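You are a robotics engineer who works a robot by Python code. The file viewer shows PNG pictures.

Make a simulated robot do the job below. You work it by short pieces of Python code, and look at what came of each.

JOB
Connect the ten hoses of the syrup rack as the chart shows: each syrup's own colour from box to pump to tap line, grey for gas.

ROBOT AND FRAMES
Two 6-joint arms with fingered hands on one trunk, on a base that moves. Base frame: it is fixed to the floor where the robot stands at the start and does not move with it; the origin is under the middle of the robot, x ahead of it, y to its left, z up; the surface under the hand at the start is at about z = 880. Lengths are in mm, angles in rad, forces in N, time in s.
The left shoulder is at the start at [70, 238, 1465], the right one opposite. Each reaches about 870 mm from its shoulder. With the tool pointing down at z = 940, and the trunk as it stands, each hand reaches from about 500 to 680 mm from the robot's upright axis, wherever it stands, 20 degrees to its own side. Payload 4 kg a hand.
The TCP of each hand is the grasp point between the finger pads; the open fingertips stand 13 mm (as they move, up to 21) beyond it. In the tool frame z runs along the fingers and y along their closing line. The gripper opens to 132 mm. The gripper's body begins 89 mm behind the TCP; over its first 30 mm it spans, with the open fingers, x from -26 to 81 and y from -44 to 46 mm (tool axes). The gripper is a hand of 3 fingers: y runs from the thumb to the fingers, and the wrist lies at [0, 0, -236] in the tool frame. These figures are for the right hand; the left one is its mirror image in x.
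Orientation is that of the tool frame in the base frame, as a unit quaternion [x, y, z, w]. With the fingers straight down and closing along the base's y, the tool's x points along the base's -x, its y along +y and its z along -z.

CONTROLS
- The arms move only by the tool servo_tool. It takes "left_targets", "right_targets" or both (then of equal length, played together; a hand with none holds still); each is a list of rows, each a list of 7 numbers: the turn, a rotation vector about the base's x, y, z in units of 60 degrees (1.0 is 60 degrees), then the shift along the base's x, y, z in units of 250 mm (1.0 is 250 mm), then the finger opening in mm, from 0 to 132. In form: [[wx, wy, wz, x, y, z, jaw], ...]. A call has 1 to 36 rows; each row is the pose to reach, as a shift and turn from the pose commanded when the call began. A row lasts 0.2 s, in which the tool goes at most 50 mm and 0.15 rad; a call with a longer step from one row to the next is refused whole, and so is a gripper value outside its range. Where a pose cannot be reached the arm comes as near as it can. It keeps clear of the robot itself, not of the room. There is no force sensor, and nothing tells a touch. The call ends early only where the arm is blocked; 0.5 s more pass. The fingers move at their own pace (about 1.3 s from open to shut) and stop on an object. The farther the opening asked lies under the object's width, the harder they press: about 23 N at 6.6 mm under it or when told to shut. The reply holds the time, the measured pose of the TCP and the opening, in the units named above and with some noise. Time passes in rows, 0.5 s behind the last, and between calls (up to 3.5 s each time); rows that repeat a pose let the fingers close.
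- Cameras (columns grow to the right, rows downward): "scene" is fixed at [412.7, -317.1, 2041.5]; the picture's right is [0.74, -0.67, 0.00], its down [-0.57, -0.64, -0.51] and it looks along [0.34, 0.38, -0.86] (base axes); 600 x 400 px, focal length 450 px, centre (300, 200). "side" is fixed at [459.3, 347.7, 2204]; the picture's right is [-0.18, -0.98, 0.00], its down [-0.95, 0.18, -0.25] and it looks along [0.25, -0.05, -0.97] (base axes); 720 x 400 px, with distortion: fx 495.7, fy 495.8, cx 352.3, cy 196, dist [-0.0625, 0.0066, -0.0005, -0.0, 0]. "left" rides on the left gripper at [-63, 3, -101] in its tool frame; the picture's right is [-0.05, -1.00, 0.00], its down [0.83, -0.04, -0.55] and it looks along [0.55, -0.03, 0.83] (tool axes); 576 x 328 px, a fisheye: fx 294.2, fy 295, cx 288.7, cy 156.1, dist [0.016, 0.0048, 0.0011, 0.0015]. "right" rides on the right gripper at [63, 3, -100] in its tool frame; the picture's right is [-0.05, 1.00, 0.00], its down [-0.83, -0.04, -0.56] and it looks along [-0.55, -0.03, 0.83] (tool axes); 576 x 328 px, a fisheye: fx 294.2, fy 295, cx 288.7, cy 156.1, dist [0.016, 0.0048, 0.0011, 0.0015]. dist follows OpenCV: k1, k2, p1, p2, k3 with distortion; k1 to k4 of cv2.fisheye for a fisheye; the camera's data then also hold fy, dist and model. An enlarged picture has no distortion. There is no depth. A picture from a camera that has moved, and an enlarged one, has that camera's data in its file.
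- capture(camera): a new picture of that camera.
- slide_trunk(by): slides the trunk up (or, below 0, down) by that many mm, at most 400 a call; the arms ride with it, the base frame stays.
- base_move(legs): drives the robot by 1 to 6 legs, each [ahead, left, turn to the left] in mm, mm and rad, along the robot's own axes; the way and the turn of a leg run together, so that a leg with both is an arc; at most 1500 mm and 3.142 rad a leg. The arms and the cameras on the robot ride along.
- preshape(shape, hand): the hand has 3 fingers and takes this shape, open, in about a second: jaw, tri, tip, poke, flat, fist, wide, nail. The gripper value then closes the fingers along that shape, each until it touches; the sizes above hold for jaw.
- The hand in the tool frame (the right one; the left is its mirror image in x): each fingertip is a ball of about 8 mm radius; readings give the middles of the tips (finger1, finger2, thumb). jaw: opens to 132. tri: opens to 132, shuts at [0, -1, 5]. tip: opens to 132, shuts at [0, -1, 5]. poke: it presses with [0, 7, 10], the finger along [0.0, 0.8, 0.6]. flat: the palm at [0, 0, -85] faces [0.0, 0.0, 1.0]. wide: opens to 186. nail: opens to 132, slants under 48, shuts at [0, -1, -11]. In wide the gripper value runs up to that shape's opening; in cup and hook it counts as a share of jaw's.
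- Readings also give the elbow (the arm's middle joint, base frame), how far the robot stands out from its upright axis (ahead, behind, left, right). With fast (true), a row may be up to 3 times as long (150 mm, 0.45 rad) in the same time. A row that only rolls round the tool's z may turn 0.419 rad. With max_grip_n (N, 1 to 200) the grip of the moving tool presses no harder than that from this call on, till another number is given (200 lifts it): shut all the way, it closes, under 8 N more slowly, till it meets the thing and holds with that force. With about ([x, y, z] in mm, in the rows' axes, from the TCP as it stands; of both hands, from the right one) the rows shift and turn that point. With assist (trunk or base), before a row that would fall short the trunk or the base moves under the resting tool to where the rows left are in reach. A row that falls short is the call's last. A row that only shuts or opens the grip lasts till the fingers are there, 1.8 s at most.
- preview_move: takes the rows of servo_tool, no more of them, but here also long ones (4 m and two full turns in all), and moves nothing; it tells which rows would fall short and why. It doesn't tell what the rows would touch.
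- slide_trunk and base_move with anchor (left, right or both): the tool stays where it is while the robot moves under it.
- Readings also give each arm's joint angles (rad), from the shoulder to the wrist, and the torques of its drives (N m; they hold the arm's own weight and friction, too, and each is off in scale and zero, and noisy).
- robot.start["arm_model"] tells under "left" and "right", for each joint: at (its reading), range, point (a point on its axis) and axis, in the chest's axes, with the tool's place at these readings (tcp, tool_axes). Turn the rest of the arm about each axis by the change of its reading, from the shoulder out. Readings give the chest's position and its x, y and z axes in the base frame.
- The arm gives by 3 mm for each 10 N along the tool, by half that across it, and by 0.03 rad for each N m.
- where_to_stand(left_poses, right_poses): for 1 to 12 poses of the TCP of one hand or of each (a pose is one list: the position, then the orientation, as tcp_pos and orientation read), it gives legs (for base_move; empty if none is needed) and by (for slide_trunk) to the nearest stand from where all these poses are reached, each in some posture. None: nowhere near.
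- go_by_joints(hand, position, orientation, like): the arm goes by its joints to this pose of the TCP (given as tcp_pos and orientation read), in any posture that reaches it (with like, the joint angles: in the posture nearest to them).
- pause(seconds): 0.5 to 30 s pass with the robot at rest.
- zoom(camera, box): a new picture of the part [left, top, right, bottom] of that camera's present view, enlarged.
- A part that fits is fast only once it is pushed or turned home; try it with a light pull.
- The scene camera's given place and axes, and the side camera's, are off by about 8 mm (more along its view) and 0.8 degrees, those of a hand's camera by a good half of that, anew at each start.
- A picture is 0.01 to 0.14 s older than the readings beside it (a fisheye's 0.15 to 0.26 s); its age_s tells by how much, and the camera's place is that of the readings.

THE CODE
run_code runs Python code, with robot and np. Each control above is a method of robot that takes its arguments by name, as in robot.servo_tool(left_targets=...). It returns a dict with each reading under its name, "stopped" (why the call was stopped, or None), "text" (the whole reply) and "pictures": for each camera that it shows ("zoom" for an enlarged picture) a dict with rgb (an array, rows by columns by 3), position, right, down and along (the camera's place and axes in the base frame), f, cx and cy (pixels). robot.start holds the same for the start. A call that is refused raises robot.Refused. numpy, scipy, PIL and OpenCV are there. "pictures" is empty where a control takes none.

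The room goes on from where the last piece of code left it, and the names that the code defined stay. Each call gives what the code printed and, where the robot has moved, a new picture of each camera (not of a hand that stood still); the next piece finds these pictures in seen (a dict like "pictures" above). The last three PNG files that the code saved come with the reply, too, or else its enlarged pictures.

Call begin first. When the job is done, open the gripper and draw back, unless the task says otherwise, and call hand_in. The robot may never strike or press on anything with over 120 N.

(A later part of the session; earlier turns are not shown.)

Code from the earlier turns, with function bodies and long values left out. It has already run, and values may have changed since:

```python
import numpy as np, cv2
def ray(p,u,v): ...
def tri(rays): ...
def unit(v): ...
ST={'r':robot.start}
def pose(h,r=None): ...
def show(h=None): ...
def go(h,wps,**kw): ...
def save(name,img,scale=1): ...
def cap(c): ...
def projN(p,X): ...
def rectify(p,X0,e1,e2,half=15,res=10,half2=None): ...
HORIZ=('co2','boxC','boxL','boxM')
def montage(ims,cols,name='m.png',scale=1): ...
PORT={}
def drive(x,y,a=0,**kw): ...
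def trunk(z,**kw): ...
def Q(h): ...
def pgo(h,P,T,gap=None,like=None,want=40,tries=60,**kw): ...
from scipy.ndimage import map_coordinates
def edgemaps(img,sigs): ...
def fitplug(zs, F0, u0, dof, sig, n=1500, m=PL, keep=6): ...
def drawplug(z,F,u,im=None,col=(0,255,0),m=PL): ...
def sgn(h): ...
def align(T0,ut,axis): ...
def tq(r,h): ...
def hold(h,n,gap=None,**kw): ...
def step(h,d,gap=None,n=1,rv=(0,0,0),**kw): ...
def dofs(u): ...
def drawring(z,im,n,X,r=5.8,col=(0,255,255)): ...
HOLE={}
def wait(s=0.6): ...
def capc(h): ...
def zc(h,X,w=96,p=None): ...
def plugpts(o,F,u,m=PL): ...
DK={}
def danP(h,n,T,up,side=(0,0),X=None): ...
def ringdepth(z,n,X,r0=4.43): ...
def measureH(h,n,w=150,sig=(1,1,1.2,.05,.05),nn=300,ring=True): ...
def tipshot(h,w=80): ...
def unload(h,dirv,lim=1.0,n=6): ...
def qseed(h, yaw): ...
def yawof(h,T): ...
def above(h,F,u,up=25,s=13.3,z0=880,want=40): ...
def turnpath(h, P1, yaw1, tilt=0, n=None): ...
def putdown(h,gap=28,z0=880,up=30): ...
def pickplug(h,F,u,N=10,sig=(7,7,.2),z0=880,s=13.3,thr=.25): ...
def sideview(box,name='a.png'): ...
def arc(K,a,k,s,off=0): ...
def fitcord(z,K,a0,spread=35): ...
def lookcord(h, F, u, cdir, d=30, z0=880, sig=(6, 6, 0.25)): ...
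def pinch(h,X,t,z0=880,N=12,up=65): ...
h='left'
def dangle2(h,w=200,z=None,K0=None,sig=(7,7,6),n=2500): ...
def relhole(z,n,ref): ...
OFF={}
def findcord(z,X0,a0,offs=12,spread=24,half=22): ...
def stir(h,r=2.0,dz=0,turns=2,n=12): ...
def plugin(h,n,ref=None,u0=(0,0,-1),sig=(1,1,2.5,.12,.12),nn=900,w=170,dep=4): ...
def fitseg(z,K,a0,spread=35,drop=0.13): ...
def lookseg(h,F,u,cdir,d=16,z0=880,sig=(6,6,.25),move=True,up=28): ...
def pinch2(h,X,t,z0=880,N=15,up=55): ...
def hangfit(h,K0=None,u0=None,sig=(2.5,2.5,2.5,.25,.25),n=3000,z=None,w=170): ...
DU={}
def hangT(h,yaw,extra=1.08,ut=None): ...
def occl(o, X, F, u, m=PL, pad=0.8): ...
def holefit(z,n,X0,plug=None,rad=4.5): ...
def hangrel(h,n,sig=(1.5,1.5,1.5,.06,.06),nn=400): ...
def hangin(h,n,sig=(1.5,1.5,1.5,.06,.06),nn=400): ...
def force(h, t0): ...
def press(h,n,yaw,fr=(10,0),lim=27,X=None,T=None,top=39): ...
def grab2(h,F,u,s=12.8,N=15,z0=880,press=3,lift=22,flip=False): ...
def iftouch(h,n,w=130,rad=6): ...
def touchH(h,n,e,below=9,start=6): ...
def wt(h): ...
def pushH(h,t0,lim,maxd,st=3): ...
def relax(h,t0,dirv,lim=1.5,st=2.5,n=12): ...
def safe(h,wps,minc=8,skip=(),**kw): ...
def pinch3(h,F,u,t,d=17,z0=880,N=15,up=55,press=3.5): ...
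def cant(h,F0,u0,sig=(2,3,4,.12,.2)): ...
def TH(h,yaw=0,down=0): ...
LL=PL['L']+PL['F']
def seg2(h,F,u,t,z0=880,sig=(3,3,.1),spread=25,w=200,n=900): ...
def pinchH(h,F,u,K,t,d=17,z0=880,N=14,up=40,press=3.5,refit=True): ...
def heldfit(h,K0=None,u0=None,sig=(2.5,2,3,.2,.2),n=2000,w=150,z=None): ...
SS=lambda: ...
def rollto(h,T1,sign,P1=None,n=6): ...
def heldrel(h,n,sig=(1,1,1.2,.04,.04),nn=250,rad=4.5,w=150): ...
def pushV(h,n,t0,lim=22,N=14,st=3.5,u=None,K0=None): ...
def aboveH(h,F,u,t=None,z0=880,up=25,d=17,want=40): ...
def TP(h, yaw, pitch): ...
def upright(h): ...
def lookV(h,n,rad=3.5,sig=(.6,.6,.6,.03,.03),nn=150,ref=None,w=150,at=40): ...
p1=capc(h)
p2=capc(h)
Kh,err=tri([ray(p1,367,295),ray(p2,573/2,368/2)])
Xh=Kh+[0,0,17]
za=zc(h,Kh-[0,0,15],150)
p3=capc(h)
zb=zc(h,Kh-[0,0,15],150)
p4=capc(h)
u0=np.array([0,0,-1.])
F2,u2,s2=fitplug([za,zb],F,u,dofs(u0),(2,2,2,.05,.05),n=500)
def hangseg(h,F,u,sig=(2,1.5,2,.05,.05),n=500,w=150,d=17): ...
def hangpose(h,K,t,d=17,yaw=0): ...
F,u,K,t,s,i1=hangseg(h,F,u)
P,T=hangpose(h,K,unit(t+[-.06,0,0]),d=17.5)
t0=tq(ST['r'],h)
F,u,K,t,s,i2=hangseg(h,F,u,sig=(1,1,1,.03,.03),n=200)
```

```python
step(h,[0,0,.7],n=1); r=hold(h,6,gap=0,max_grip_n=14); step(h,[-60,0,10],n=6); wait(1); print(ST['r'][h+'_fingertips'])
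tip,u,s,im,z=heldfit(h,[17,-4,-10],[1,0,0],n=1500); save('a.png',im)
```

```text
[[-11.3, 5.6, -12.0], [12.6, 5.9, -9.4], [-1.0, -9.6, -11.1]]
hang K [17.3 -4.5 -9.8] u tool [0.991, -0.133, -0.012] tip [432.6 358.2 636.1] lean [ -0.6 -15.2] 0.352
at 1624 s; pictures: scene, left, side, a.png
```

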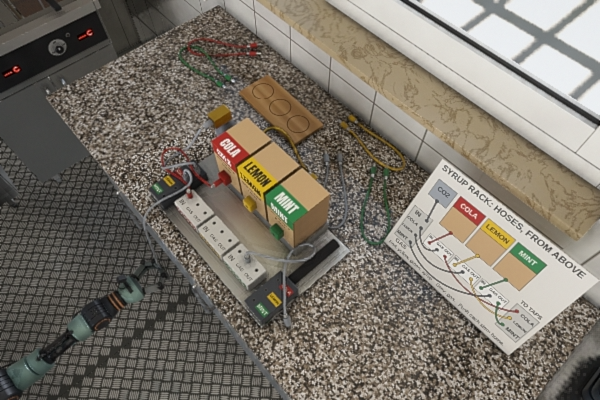

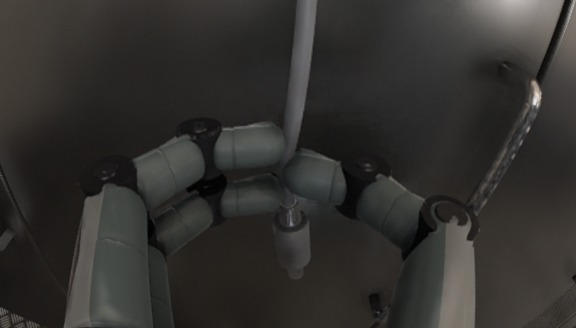

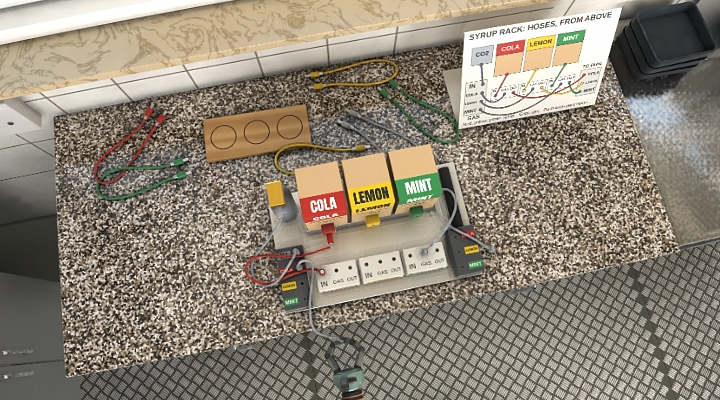

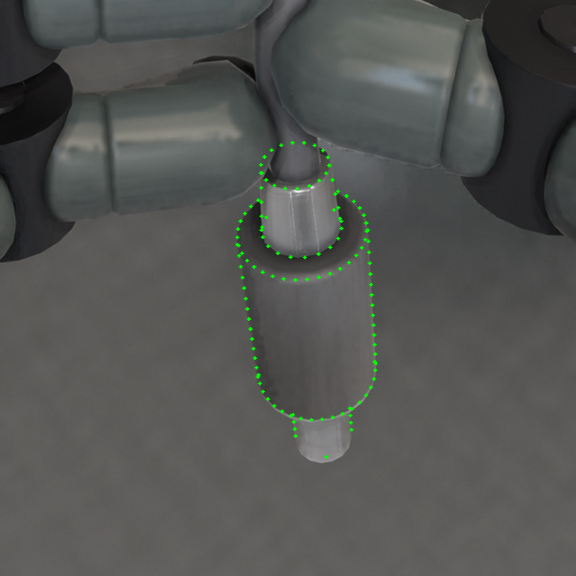

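```python
T=align(TH(h),DU[h],np.array([0,0,-1.])); capc(h); P0,_=pose(h)
go(h,[([405,365,730],T)],step=15); trunk(1160); capc(h)
go(h,[([410,355,1045],T)],step=20); wait(.5); i0=cap('scene')['rgb'][100:300,60:300]
drive(-120,60,0); wait(.5); i1=cap('scene')['rgb'][100:300,60:300]
drive(-30,60,0); wait(1); capc(h)
def overV(h,n,up=16,yaw=0,via=30):
    tip,u,s,im0,z=heldfit(h,sig=(1.5,1.5,2,.12,.12),n=1000); assert s>.2
    T=align(TH(h,yaw),DU[h],np.array([0,0,-1.])); P=PORT[n]-T@(DK[h]+52*DU[h])
    safe(h,[(P+[0,0,up+via],T),(P+[0,0,up],T)],step=10); wait(.5)
    return lookV(h,n,rad=6,sig=(1,1,1,.05,.05),nn=300,at=50,w=165)
e,w,u,s,im=overV(h,'cG'); montage([np.vstack([i0,i1]),im],2,'a.png')
```

```text
base [-117.8, 60.9, 0.006] None
base [-28.3, 56.8, 0.003] None
hang K [17.6 -5.1 -9.1] u tool [0.984, -0.178, 0.013] tip [611.9 316.2 975.6] lean [ 1.6 -2.5] 0.312
hang K [17.6 -5.  -9. ] u tool [0.982, -0.187, 0.014] tip [610.4 357.  951.5] lean [ 0.3 -0.6] 0.313
   hole-tip [ -0.8  -0.1 -15.3] if touching [-10.  -1.   0.] ring 0.45 seen 1.0 dX [-2.8 -0.1  0. ]
at 1643 s; pictures: scene, right, left, side, a.png
```

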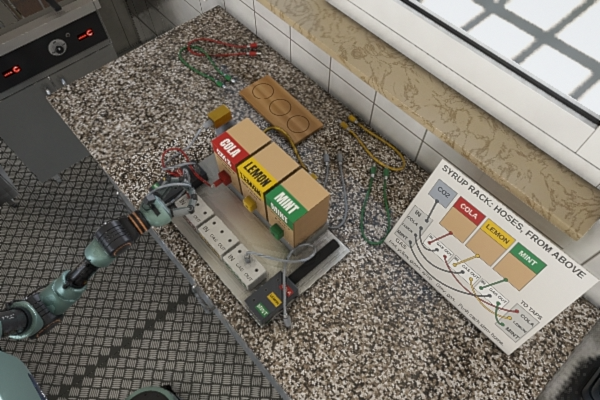

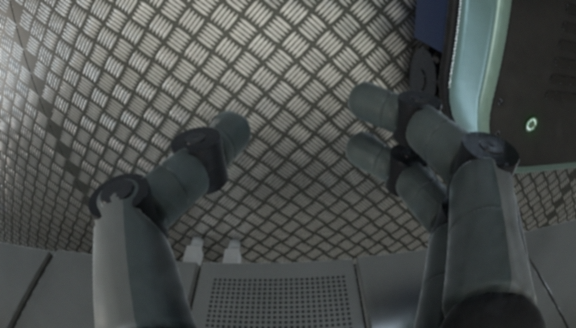

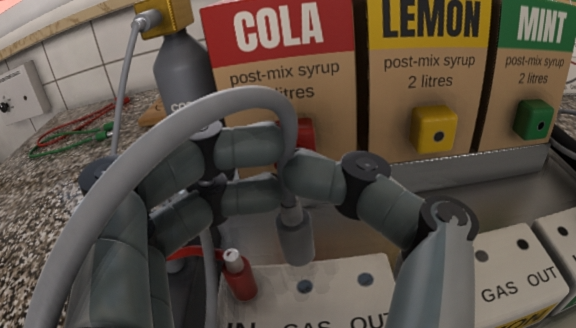

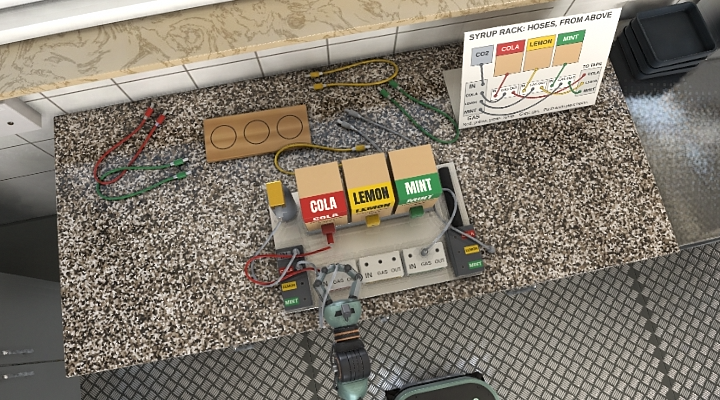

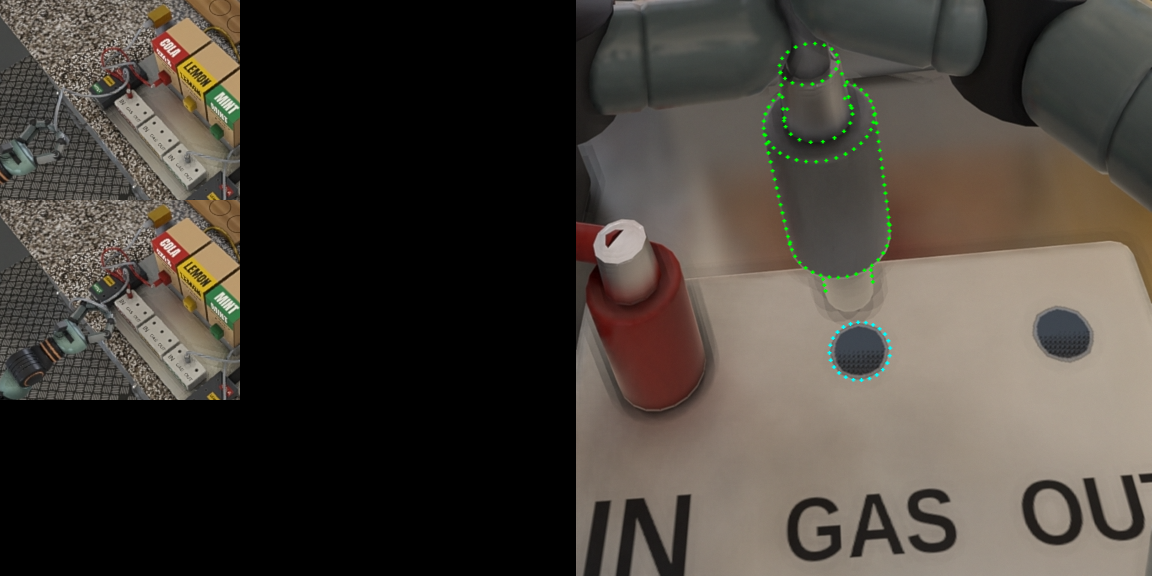

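```python
def enterV(h,n,e,ref=None,**kw):
    HOLE[n]=PORT[n]+[-2,0,0]
    step(h,e+[0,0,4],n=5)
    e,w,u,s,i1=lookV(h,n,rad=4,ref=ref,**kw); t0=tq(ST['r'],h)
    if s<.22 or np.hypot(e[0],e[1])>3: montage([i1],1,'a.png'); raise RuntimeError('check')
    step(h,[e[0],e[1],0],n=1); step(h,[0,0,e[2]-4],n=4)
    e,w,u,s,i2=lookV(h,n,rad=3.5,ref=ref,**kw); f=force(h,t0); print('force',f)
    ims=[i1[:480,100:440],i2[:480,100:440]]; good=f[2]<3.5 and np.hypot(e[0]+.8,e[1])<2.0 and s>.2 and np.linalg.norm(u[:2])<.07
    if good:
        hold(h,2,gap=0,max_grip_n=23); i3,d,f=pushV(h,n,t0,lim=8,N=4,u=u); ims+=i3
    montage(ims,6,'a.png',.7); return t0,good
t0,good=enterV(h,'cG',e); print(good)
```

```text
hang K [17.6 -5.1 -9.1] u tool [0.983, -0.183, 0.018] tip [610.9 357.  940.8] lean [ 0.5 -0.4] 0.339
   hole-tip [-1.  -1.5 -4.6] if touching [-4.  -1.8  0. ] ring 0.31 seen 0.67 dX [-2.5 -1.6  0. ]
hang K [17.6 -5.1 -9.2] u tool [0.985, -0.175, 0.012] tip [609.7 355.3 932.2] lean [0.2 0.2] 0.329
   hole-tip [-1.3 -0.6  4. ] if touching [ 1.4 -0.3  0. ] ring 0.34 seen 0.52 dX [-4.  -2.2  0. ]
force [ 2.2  0.2 -0.2]
hang K [17.5 -5.9 -8.4] u tool [0.981, -0.195, 0.018] tip [611.7 353.1 930.7] lean [ 0.8 -1.1] 0.31
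   depth 5.5 force [2.6 0.  4.1] [[-11.8, 5.2, -11.0], [12.4, 4.7, -11.0], [1.0, -8.2, -12.0]]
hang K [17.2 -5.9 -7.5] u tool [0.983, -0.184, 0.002] tip [610.9 353.  930.6] lean [-0.  -0.4] 0.315
   depth 5.6 force [0.4 0.5 7.8] [[-11.8, 5.2, -11.0], [12.3, 4.8, -12.1], [1.0, -8.2, -12.0]]
hang K [16.9 -6.  -6.8] u tool [0.986, -0.167, -0.013] tip [609.6 353.4 929.6] lean [-0.7  0.6] 0.317
   depth 6.6 force [ 4.1  1.  10.9] [[-11.8, 5.2, -11.0], [12.3, 4.8, -12.1], [1.0, -8.2, -12.0]]
True
at 1652 s; pictures: scene, left, side, a.png
```

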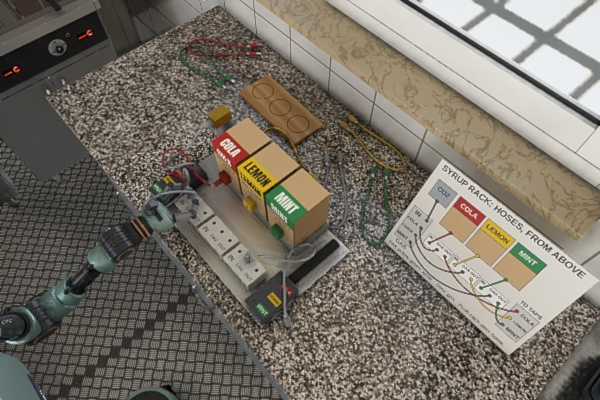

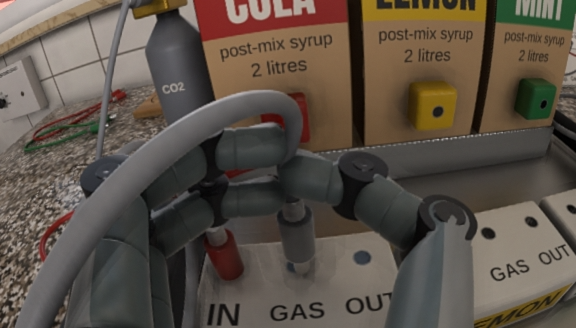

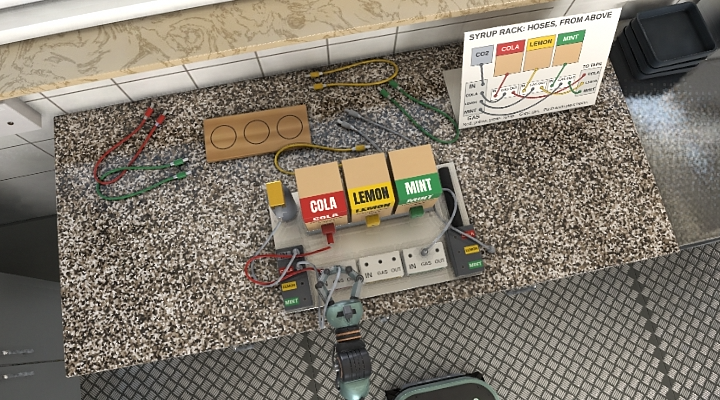

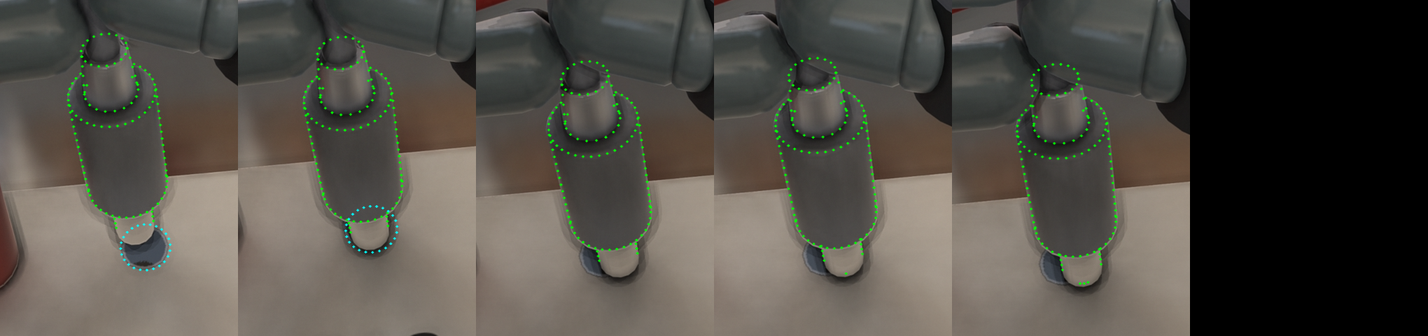

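```python
HOLE['cG']=PORT['cG']+[0,0,-4.5]
relax(h,t0,[0,0,1],lim=3.5)
e,w,u,s,i1=lookV(h,'cG',rad=5); print(force(h,t0))
step(h,[0,0,4],n=2); e1,w1,u,s,i2=lookV(h,'cG',rad=5); print(force(h,t0))
step(h,[e1[0],e1[1],0],n=2); e1,w1,u,s,i3=lookV(h,'cG',rad=5)
montage([i[:480,100:440] for i in (i1,i2,i3)],3,'a.png')
```

```text
relaxed [0.6 0.1 2.2]
hang K [17.3 -6.2 -7. ] u tool [0.981, -0.192, -0.031] tip [609.9 352.9 931.3] lean [-2.1 -0.9] 0.288
   hole-tip [2.  0.2 0.4] if touching [2.3 0.2 0. ] ring 0.34 seen 0.47 dX [-0.5 -3.9 -4.5]
[2.7 0.1 2.8]
hang K [17.3 -6.6 -6.7] u tool [0.956, -0.292, 0.039] tip [614.1 348.1 934.3] lean [ 1.8 -6.8] 0.185
   hole-tip [-1.7  9.4 -2.6] if touching [-3.5  9.2  0. ] ring 0.31 seen 1.0 dX [-0.1  0.5 -4.5]
[ 0.8  0.8 -0.1]
hang K [17.8 -6.7 -7.1] u tool [0.955, -0.292, 0.059] tip [613.6 356.9 935. ] lean [ 2.9 -6.9] 0.306
   hole-tip [-0.3 -1.  -3.3] if touching [-2.6 -1.   0. ] ring 0.33 seen 0.6 dX [ 0.9 -1.1 -4.5]
at 1658 s; pictures: scene, left, side, a.png
```

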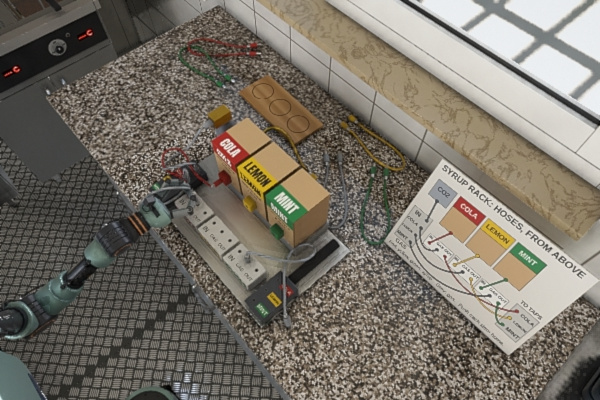

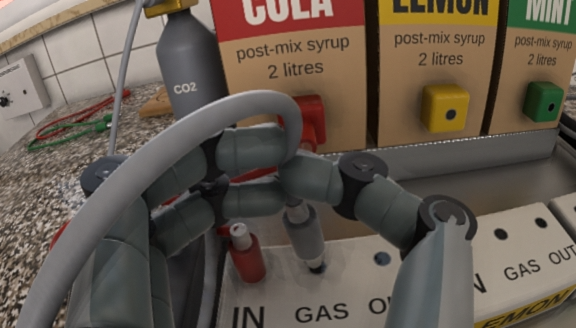

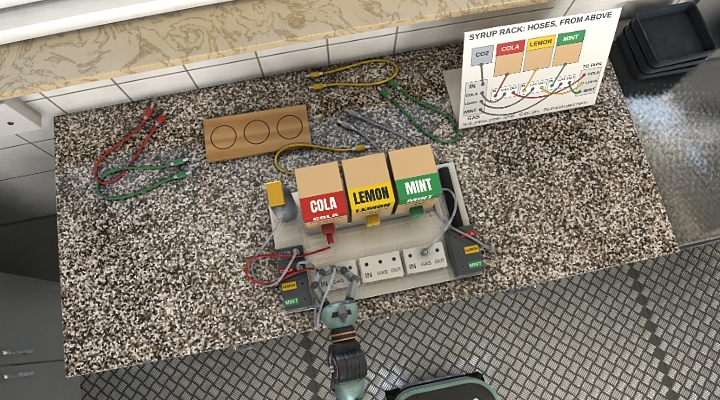

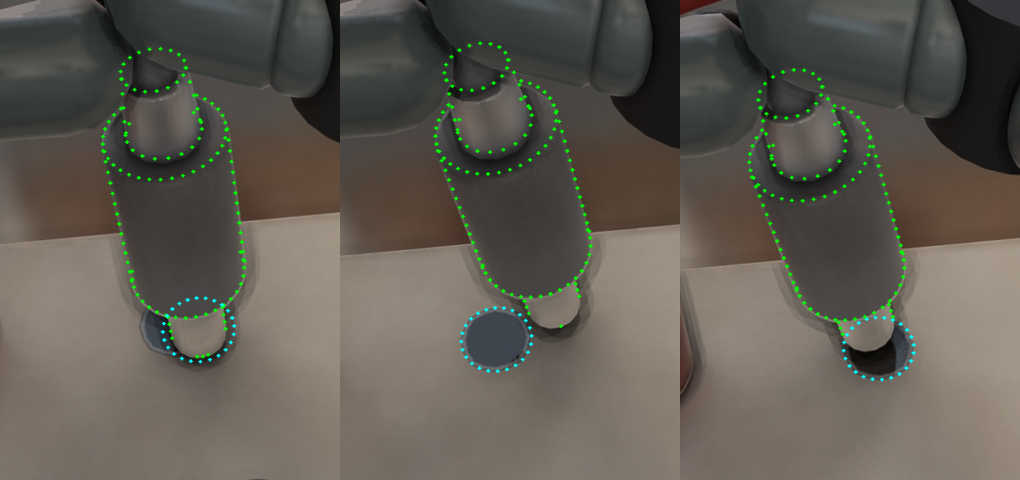

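```python
ZB={n:(-4.3 if n[0] in 'clm' and n!='co2' else -2.5) for n in PORT if n not in HORIZ}
def lookV(h,n,rad=3.5,sig=(.6,.6,.6,.03,.03),nn=150,ref=None,w=165,at=42,learn=False):
    wait(.5); P,T=pose(h); C=P+T@(DK[h]+at*DU[h]); X0=PORT[n]+[0,0,ZB[n]]
    if ref: C=C+(PORT[ref]-PORT[n])*.22; w=max(w,185)
    z=zc(h,C,w); tip,u,s,im,z=heldfit(h,sig=sig,n=nn,z=z)
    if ref:
        R,sr,_=holefit(z,ref,PORT[ref]+[0,0,ZB[n]],None,5); drawring(z,im,ref,R,r=5.3)
    if ref and not learn: X=R+OFF[(n,ref)]; sf=sr; vis=-1
    else:
        X,sf,vis=holefit(z,n,X0,(tip-16*u,u),rad)
        if ref: OFF[(n,ref)]=X-R; print('   offset',(X-R).round(2).tolist(),round(sr,2))
    drawring(z,im,n,X,r=5.3)
    o=z['position']; v=tip-o; on=o+v*(X[2]-o[2])/v[2]; w=(X-on)*np.linalg.norm(v)/np.linalg.norm(on-o)
    print('   hole-tip',X-tip,'if touching',w,'ring',round(sf,2),'seen',round(vis,2),'dX',X-X0); return X-tip,w,u,min(s,sf),im
step(h,[0,0,10],n=3); upright(h)
e,w,u,s,i1=lookV(h,'cG',rad=5,ref='cO',learn=True,sig=(1,1,1,.05,.05),nn=300)
step(h,e+[0,0,3],n=5)
e,w,u,s,i2=lookV(h,'cG',ref='cO'); t0=tq(ST['r'],h)
step(h,[e[0],e[1],0],n=1); step(h,[0,0,e[2]-3],n=4)
e,w,u,s,i3=lookV(h,'cG',ref='cO'); print(force(h,t0))
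montage([i[:480] for i in (i1,i2,i3)],3,'a.png',.8)
```

```text
hang K [18.1 -7.  -7.4] u tool [0.95, -0.302, 0.082] tip [615.5 355.8 944.4] lean [ 1.3 -0.6] 0.317
   offset [-0.56, 36.51, 0.51] 0.46
   hole-tip [ -1.4   0.7 -12.5] if touching [-8.6 -0.8  0. ] ring 0.42 seen 1.0 dX [ 1.7 -0.5  0. ]
hang K [18.2 -7.  -7.3] u tool [0.95, -0.301, 0.085] tip [611.7 358.1 933.5] lean [ 1.3 -0.5] 0.321
   hole-tip [ 0.4 -0.4 -1.6] if touching [-0.6 -0.6  0. ] ring 0.45 seen -1 dX [-0.2  0.7  0. ]
hang K [18.2 -7.1 -7.2] u tool [0.95, -0.3, 0.085] tip [612.9 356.9 930.5] lean [ 1.5 -0.5] 0.337
   hole-tip [ 0.6 -0.2  1.4] if touching [ 1.6 -0.1  0. ] ring 0.42 seen -1 dX [ 1.1 -0.3  0. ]
[-2.3 -0.2 -0.5]
at 1665 s; pictures: scene, left, side, a.png
```

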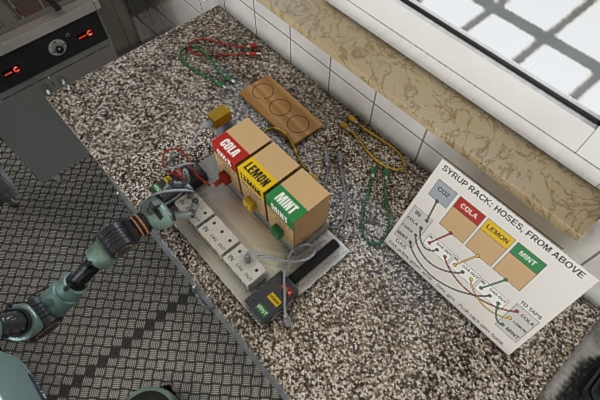

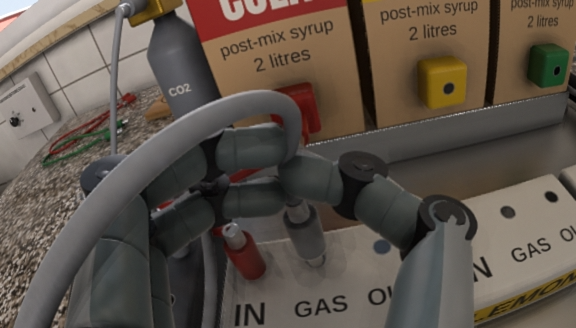

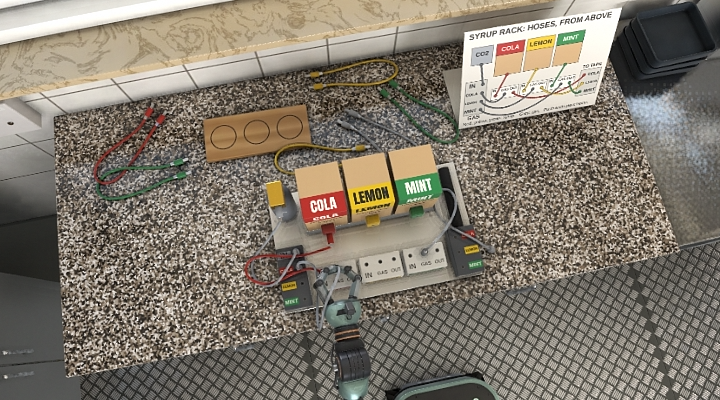

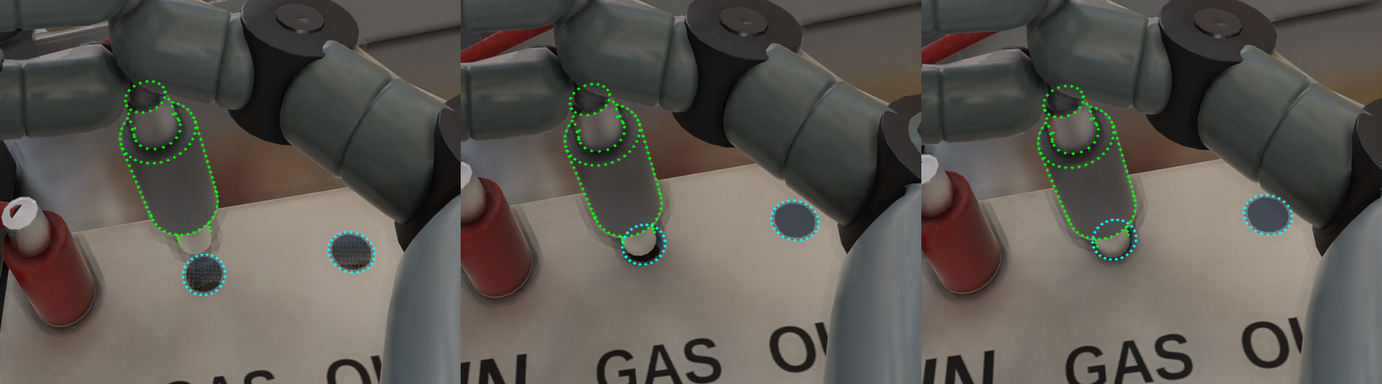

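```python
def pushV(h,n,t0,lim=21,N=14,st=3.5,u=None):
    ims=[]; u=np.array([0,0,-1.]) if u is None else u; log=[]; res='more'
    for i in range(N):
        step(h,[u[0]*20,u[1]*20,-st],n=3); wait(.5); f=force(h,t0)
        P,T=pose(h); z=zc(h,P+T@(DK[h]+20*DU[h]),150)
        import io,contextlib
        with contextlib.redirect_stdout(io.StringIO()): tip,u,s,im,z=heldfit(h,sig=(1.5,1,1,.04,.04),n=200,z=z)
        d=PORT[n][2]+ZB[n]-tip[2]; log.append(d)
        print('   depth %.1f'%d,'force',f,'lean',np.degrees(u[:2]),'K',DK[h],s); ims.append(im[60:540,120:460])
        if f[2]>6.5 and d<5: res='missed'; break
        if s<.15 or np.linalg.norm(u[:2])>.1: res='odd'; break
        if np.linalg.norm(f)>lim: res='full force'; break
    print(res); return ims,d,res
ims,d,res=pushV(h,'cG',t0,u=u); montage(ims,6,'a.png',.6)
```

```text
depth 5.6 force [-1.5 -0.3  2.3] lean [1.8 0.2] K [18.3 -6.9 -6.6] 0.339
   depth 5.8 force [-0.6 -0.   4.2] lean [1.3 0.2] K [18.2 -6.8 -6.4] 0.332
   depth 10.7 force [-1.4  0.2  5.2] lean [ 0.1 -0.4] K [17.7 -6.4 -6.5] 0.326
   depth 12.1 force [0.7 0.6 7.5] lean [-0.4 -0.2] K [17.2 -6.3 -6.4] 0.32
   depth 12.3 force [-1.5 -0.  10. ] lean [-0.2  0.7] K [16.7 -6.2 -6.2] 0.321
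   depth 11.8 force [-0.6  0.5 12.6] lean [-0.   0.7] K [16.  -5.8 -5.9] 0.306
   depth 16.3 force [ 1.5  0.3 11.3] lean [-0.6  1. ] K [16.  -5.9 -5.9] 0.26
   depth 17.7 force [-0.8  0.7 15.2] lean [-1.7  0.4] K [15.5 -5.  -5. ] 0.261
   depth 17.7 force [-2.3 -1.4 16.7] lean [-1.5  0.2] K [14.5 -3.4 -3. ] 0.219
   depth 18.3 force [-2.  -2.7 18.6] lean [-0.1 -0.1] K [14.5 -3.2 -2. ] 0.172
   depth 18.5 force [-3.6 -0.9 21.5] lean [0.2 1.1] K [14.1 -3.1 -0.8] 0.175
full force
at 1681 s; pictures: scene, left, side, a.png
```

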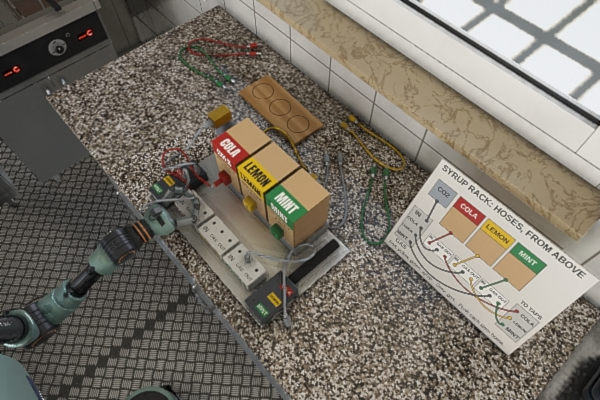

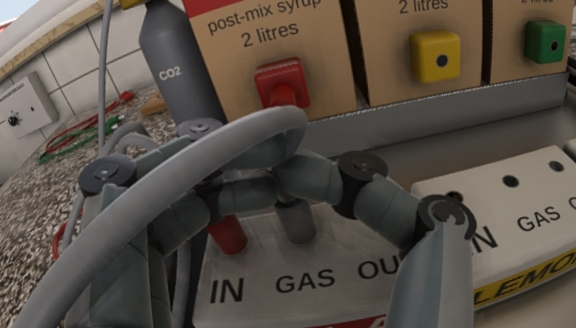

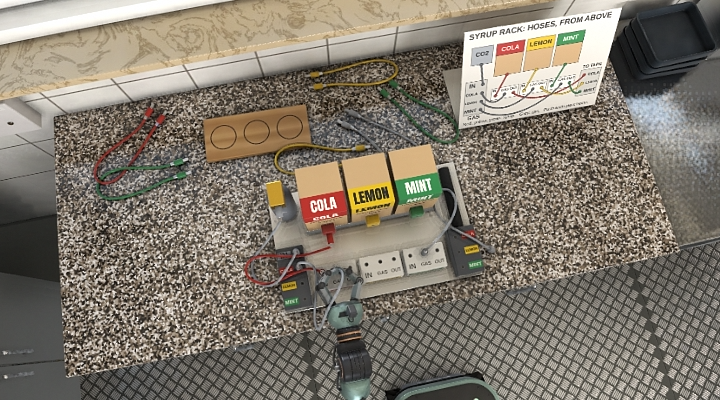

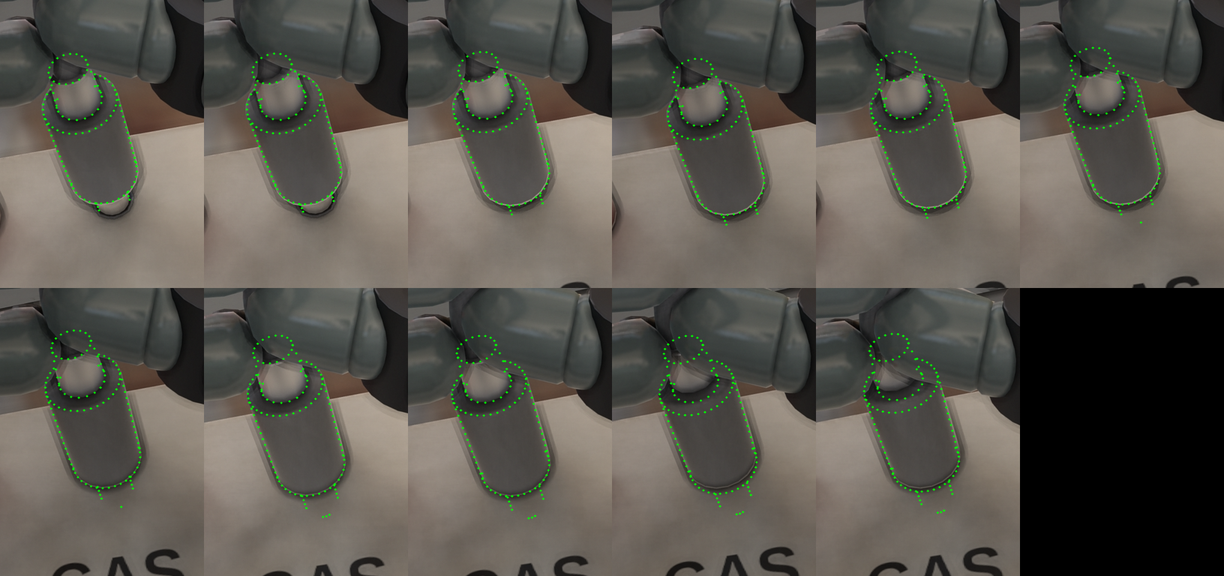

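```python
relax(h,t0,[0,0,1]); hold(h,3,gap=22); step(h,[-15,0,4],n=3); step(h,[-45,0,6],n=5); wait(1)
p=capc(h); 
step(h,[-70,0,0],n=7); wait(1); p2=capc(h); montage([p['rgb'],p2['rgb']],2,'a.png')
zs=sideview([230,190,520,360],'b.png')
```

```text
relaxed [-0.9 -1.5  1.2]
at 1695 s; pictures: scene, left, side, a.png, b.png
```

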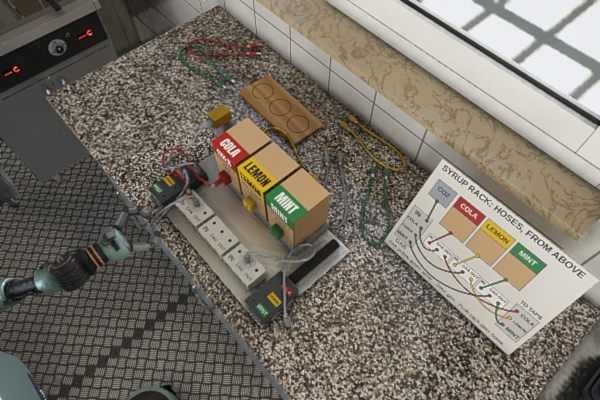

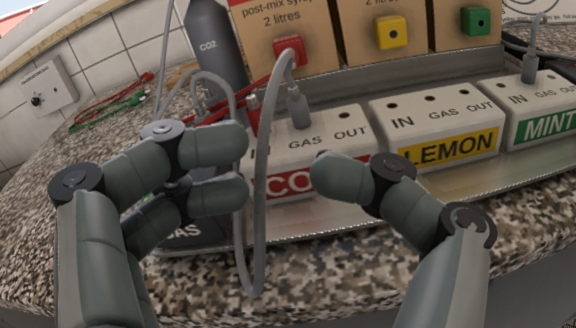

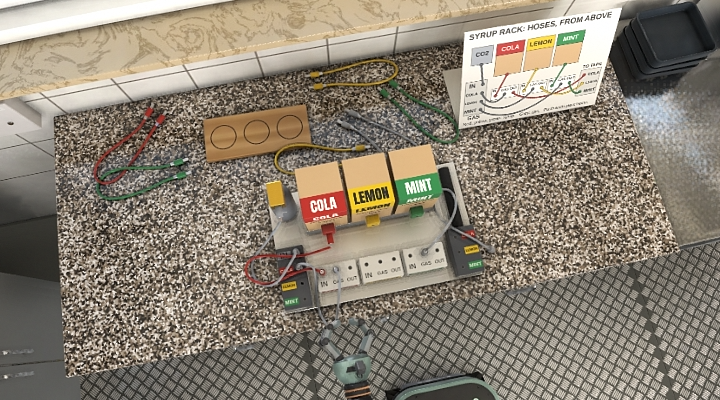

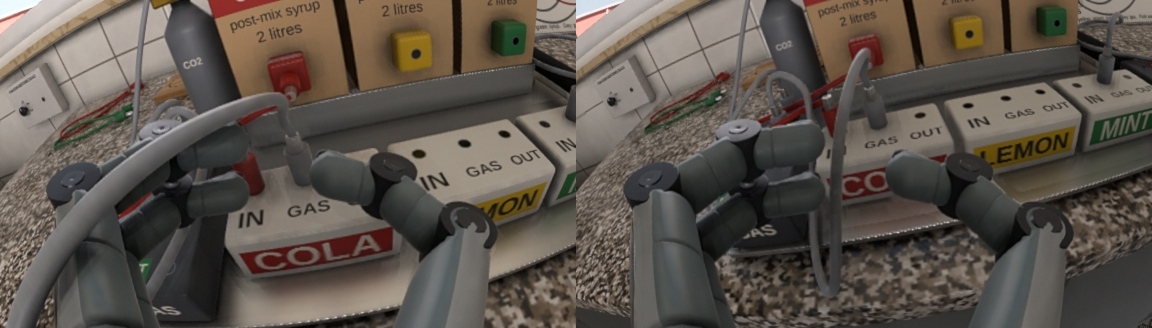

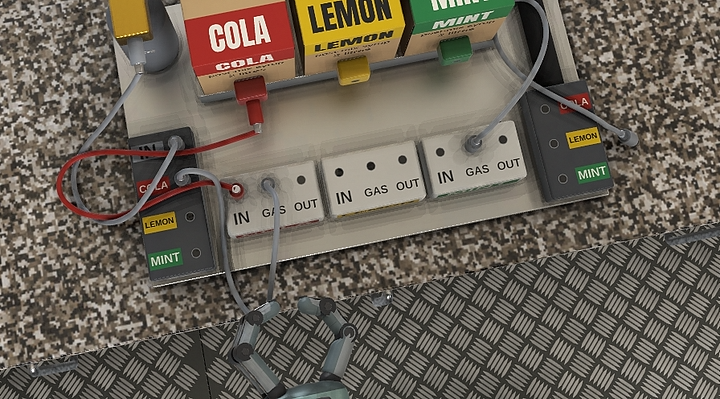

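```python
step(h,[-40,0,20],n=3); trunk(1490); capc(h)
drive(100,-40,0); capc(h)
P,T=pose(h); print(P)
pgo(h,np.array([880,250,1400.]),TH(h,0,15),like=Q(h))
wait(); pa=capc(h); save('a.png',pa['rgb'],2)
zs=sideview([255,40,480,195],'b.png'); show(h)
```

```text
STEP: None ['left hand out of reach, approached as far as the arm can: row 2 (row 2: joint 3 at its end (1 is at the shoulder); short by 15.0 mm and 0.0 rad)']
Traceback (most recent call last):
  File "code218", line 1, in <module>
    step(h,[-40,0,20],n=3); trunk(1490); capc(h)
    ~~~~^^^^^^^^^^^^^^^^^^
RuntimeError: out of reach
at 1695 s; pictures: scene, left, side
```

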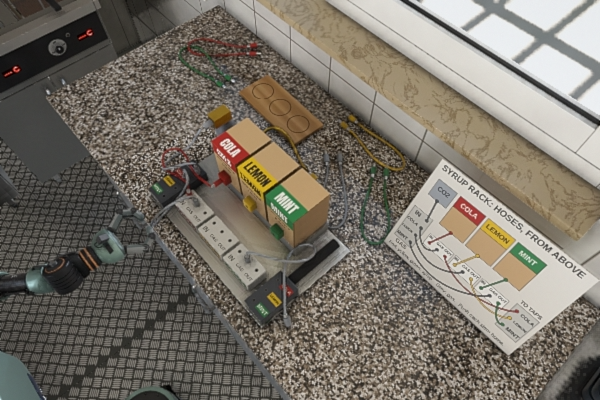

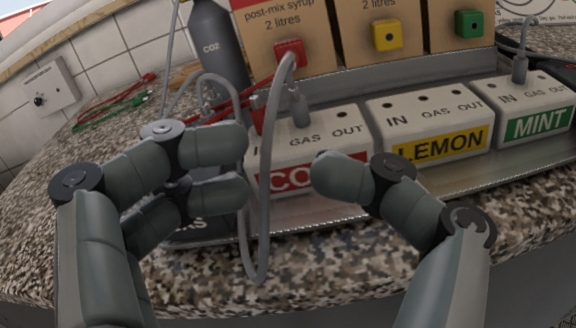

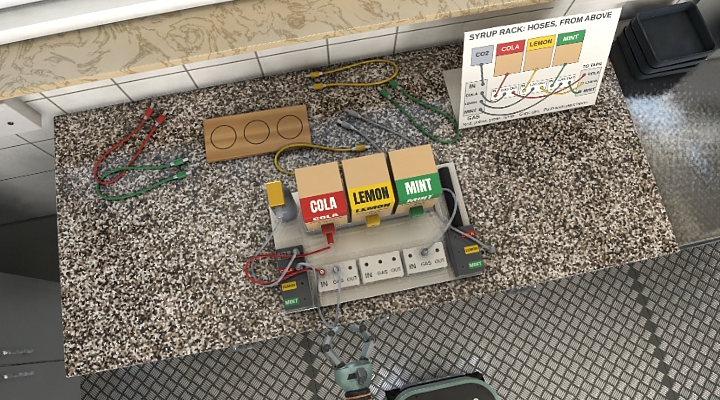

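```python
drive(-130,57,0); trunk(1490); capc(h)
go(h,[([520,355,1380],TH(h,0,0))])
drive(200,-40,0); capc(h)
P,T=pose(h); print(P)
go(h,[([980,250,1330],TH(h,0,35))])
wait(); pa=capc(h); save('a.png',pa['rgb'],2)
zs=sideview([255,40,480,195],'b.png'); show(h)
```

```text
base [-131.4, 58.4, 0.003] None
base [210.0, -38.9, 0.015] None
[ 859.1  260.8 1380.4]
left P [ 976.3  251.  1332.6] x [-0.571, -0.001, -0.821] z [0.821, -0.004, -0.571] gap 22.2 q [0.79, 0.13, 0.0, 1.5, 0.14, -1.32, 1.55]
base [210.0, -38.9, 0.015] chest [213.5, -40.5, 1488.6] t 1709.2 stopped None
at 1709 s; pictures: scene, right, left, side, a.png, b.png
```

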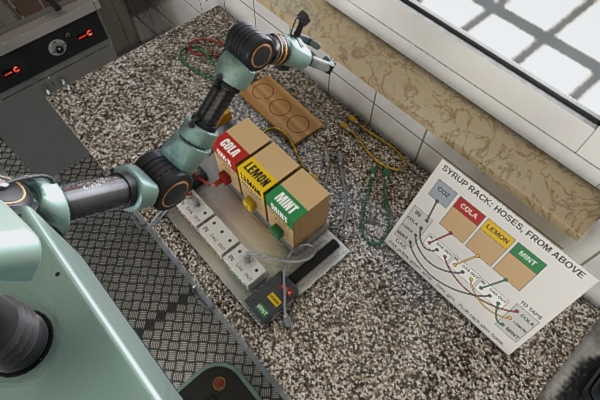

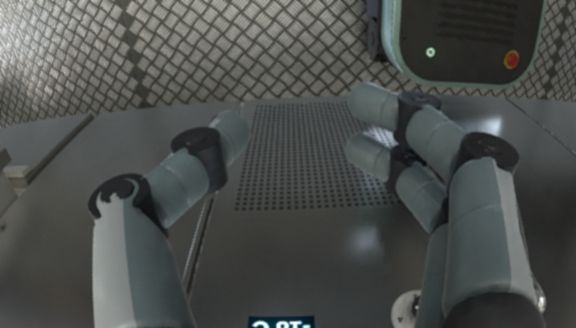

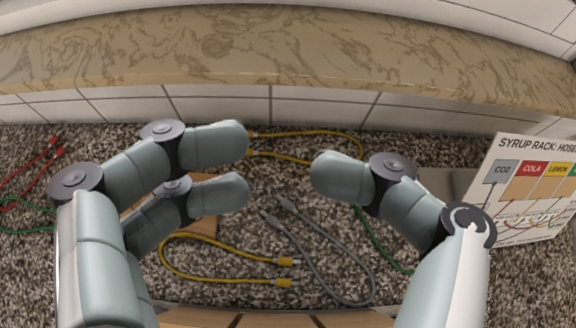

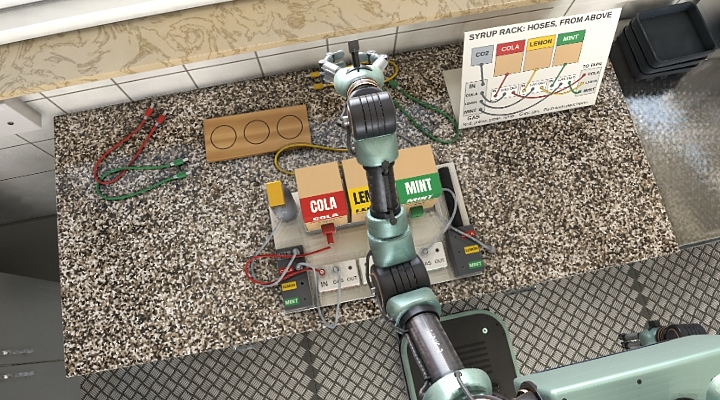

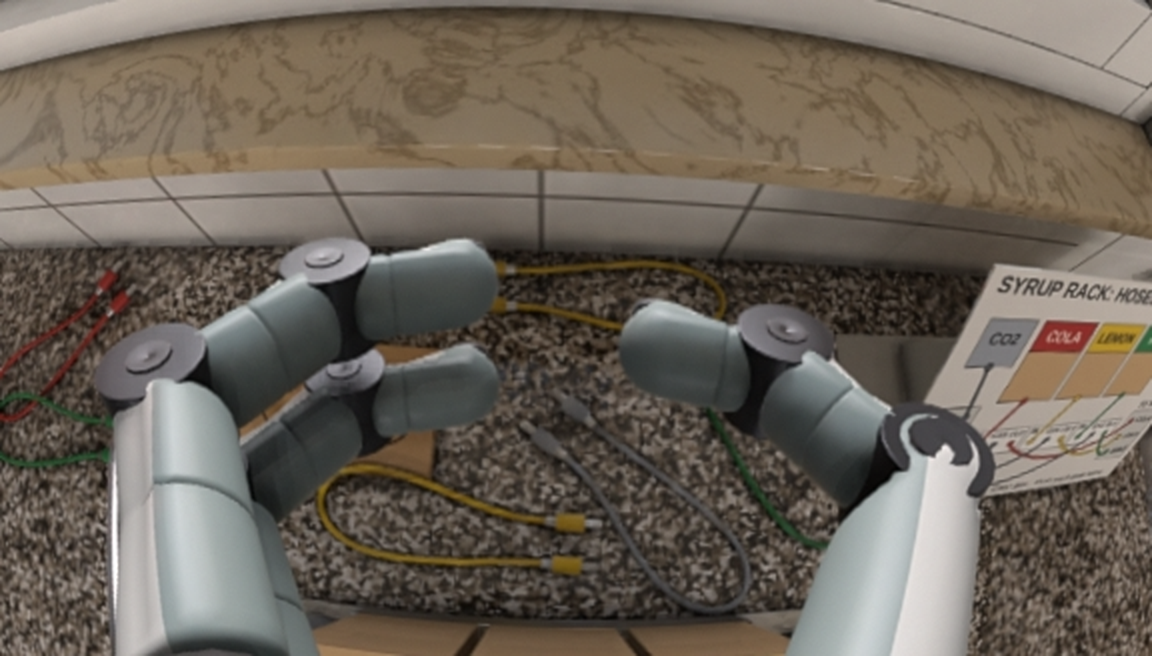

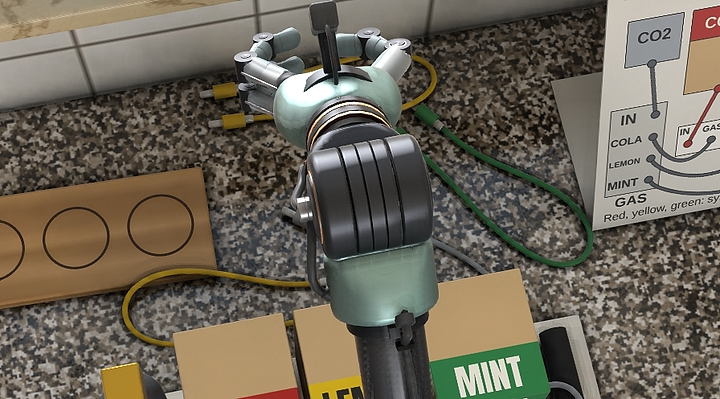

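```python
hold(h,4,gap=120); wait(); pa=capc(h)
# top-down map
im=rectify(pa,[1040,220,884],[0,-1,0],[-1,0,0],half=330,res=2,half2=200).copy()
for x in range(850,1250,50): 
    v=int((1240-x)*2); cv2.line(im,(0,v),(12,v),(0,255,255),1); cv2.putText(im,str(x),(14,v+4),0,.45,(0,255,255),1)
for y in range(-100,550,50):
    uu=int((550-y)*2); cv2.line(im,(uu,0),(uu,12),(0,255,255),1); cv2.putText(im,str(y),(uu-14,26),0,.45,(0,255,255),1)
save('a.png',im)
```

```text
at 1713 s; pictures: scene, left, side, a.png
```

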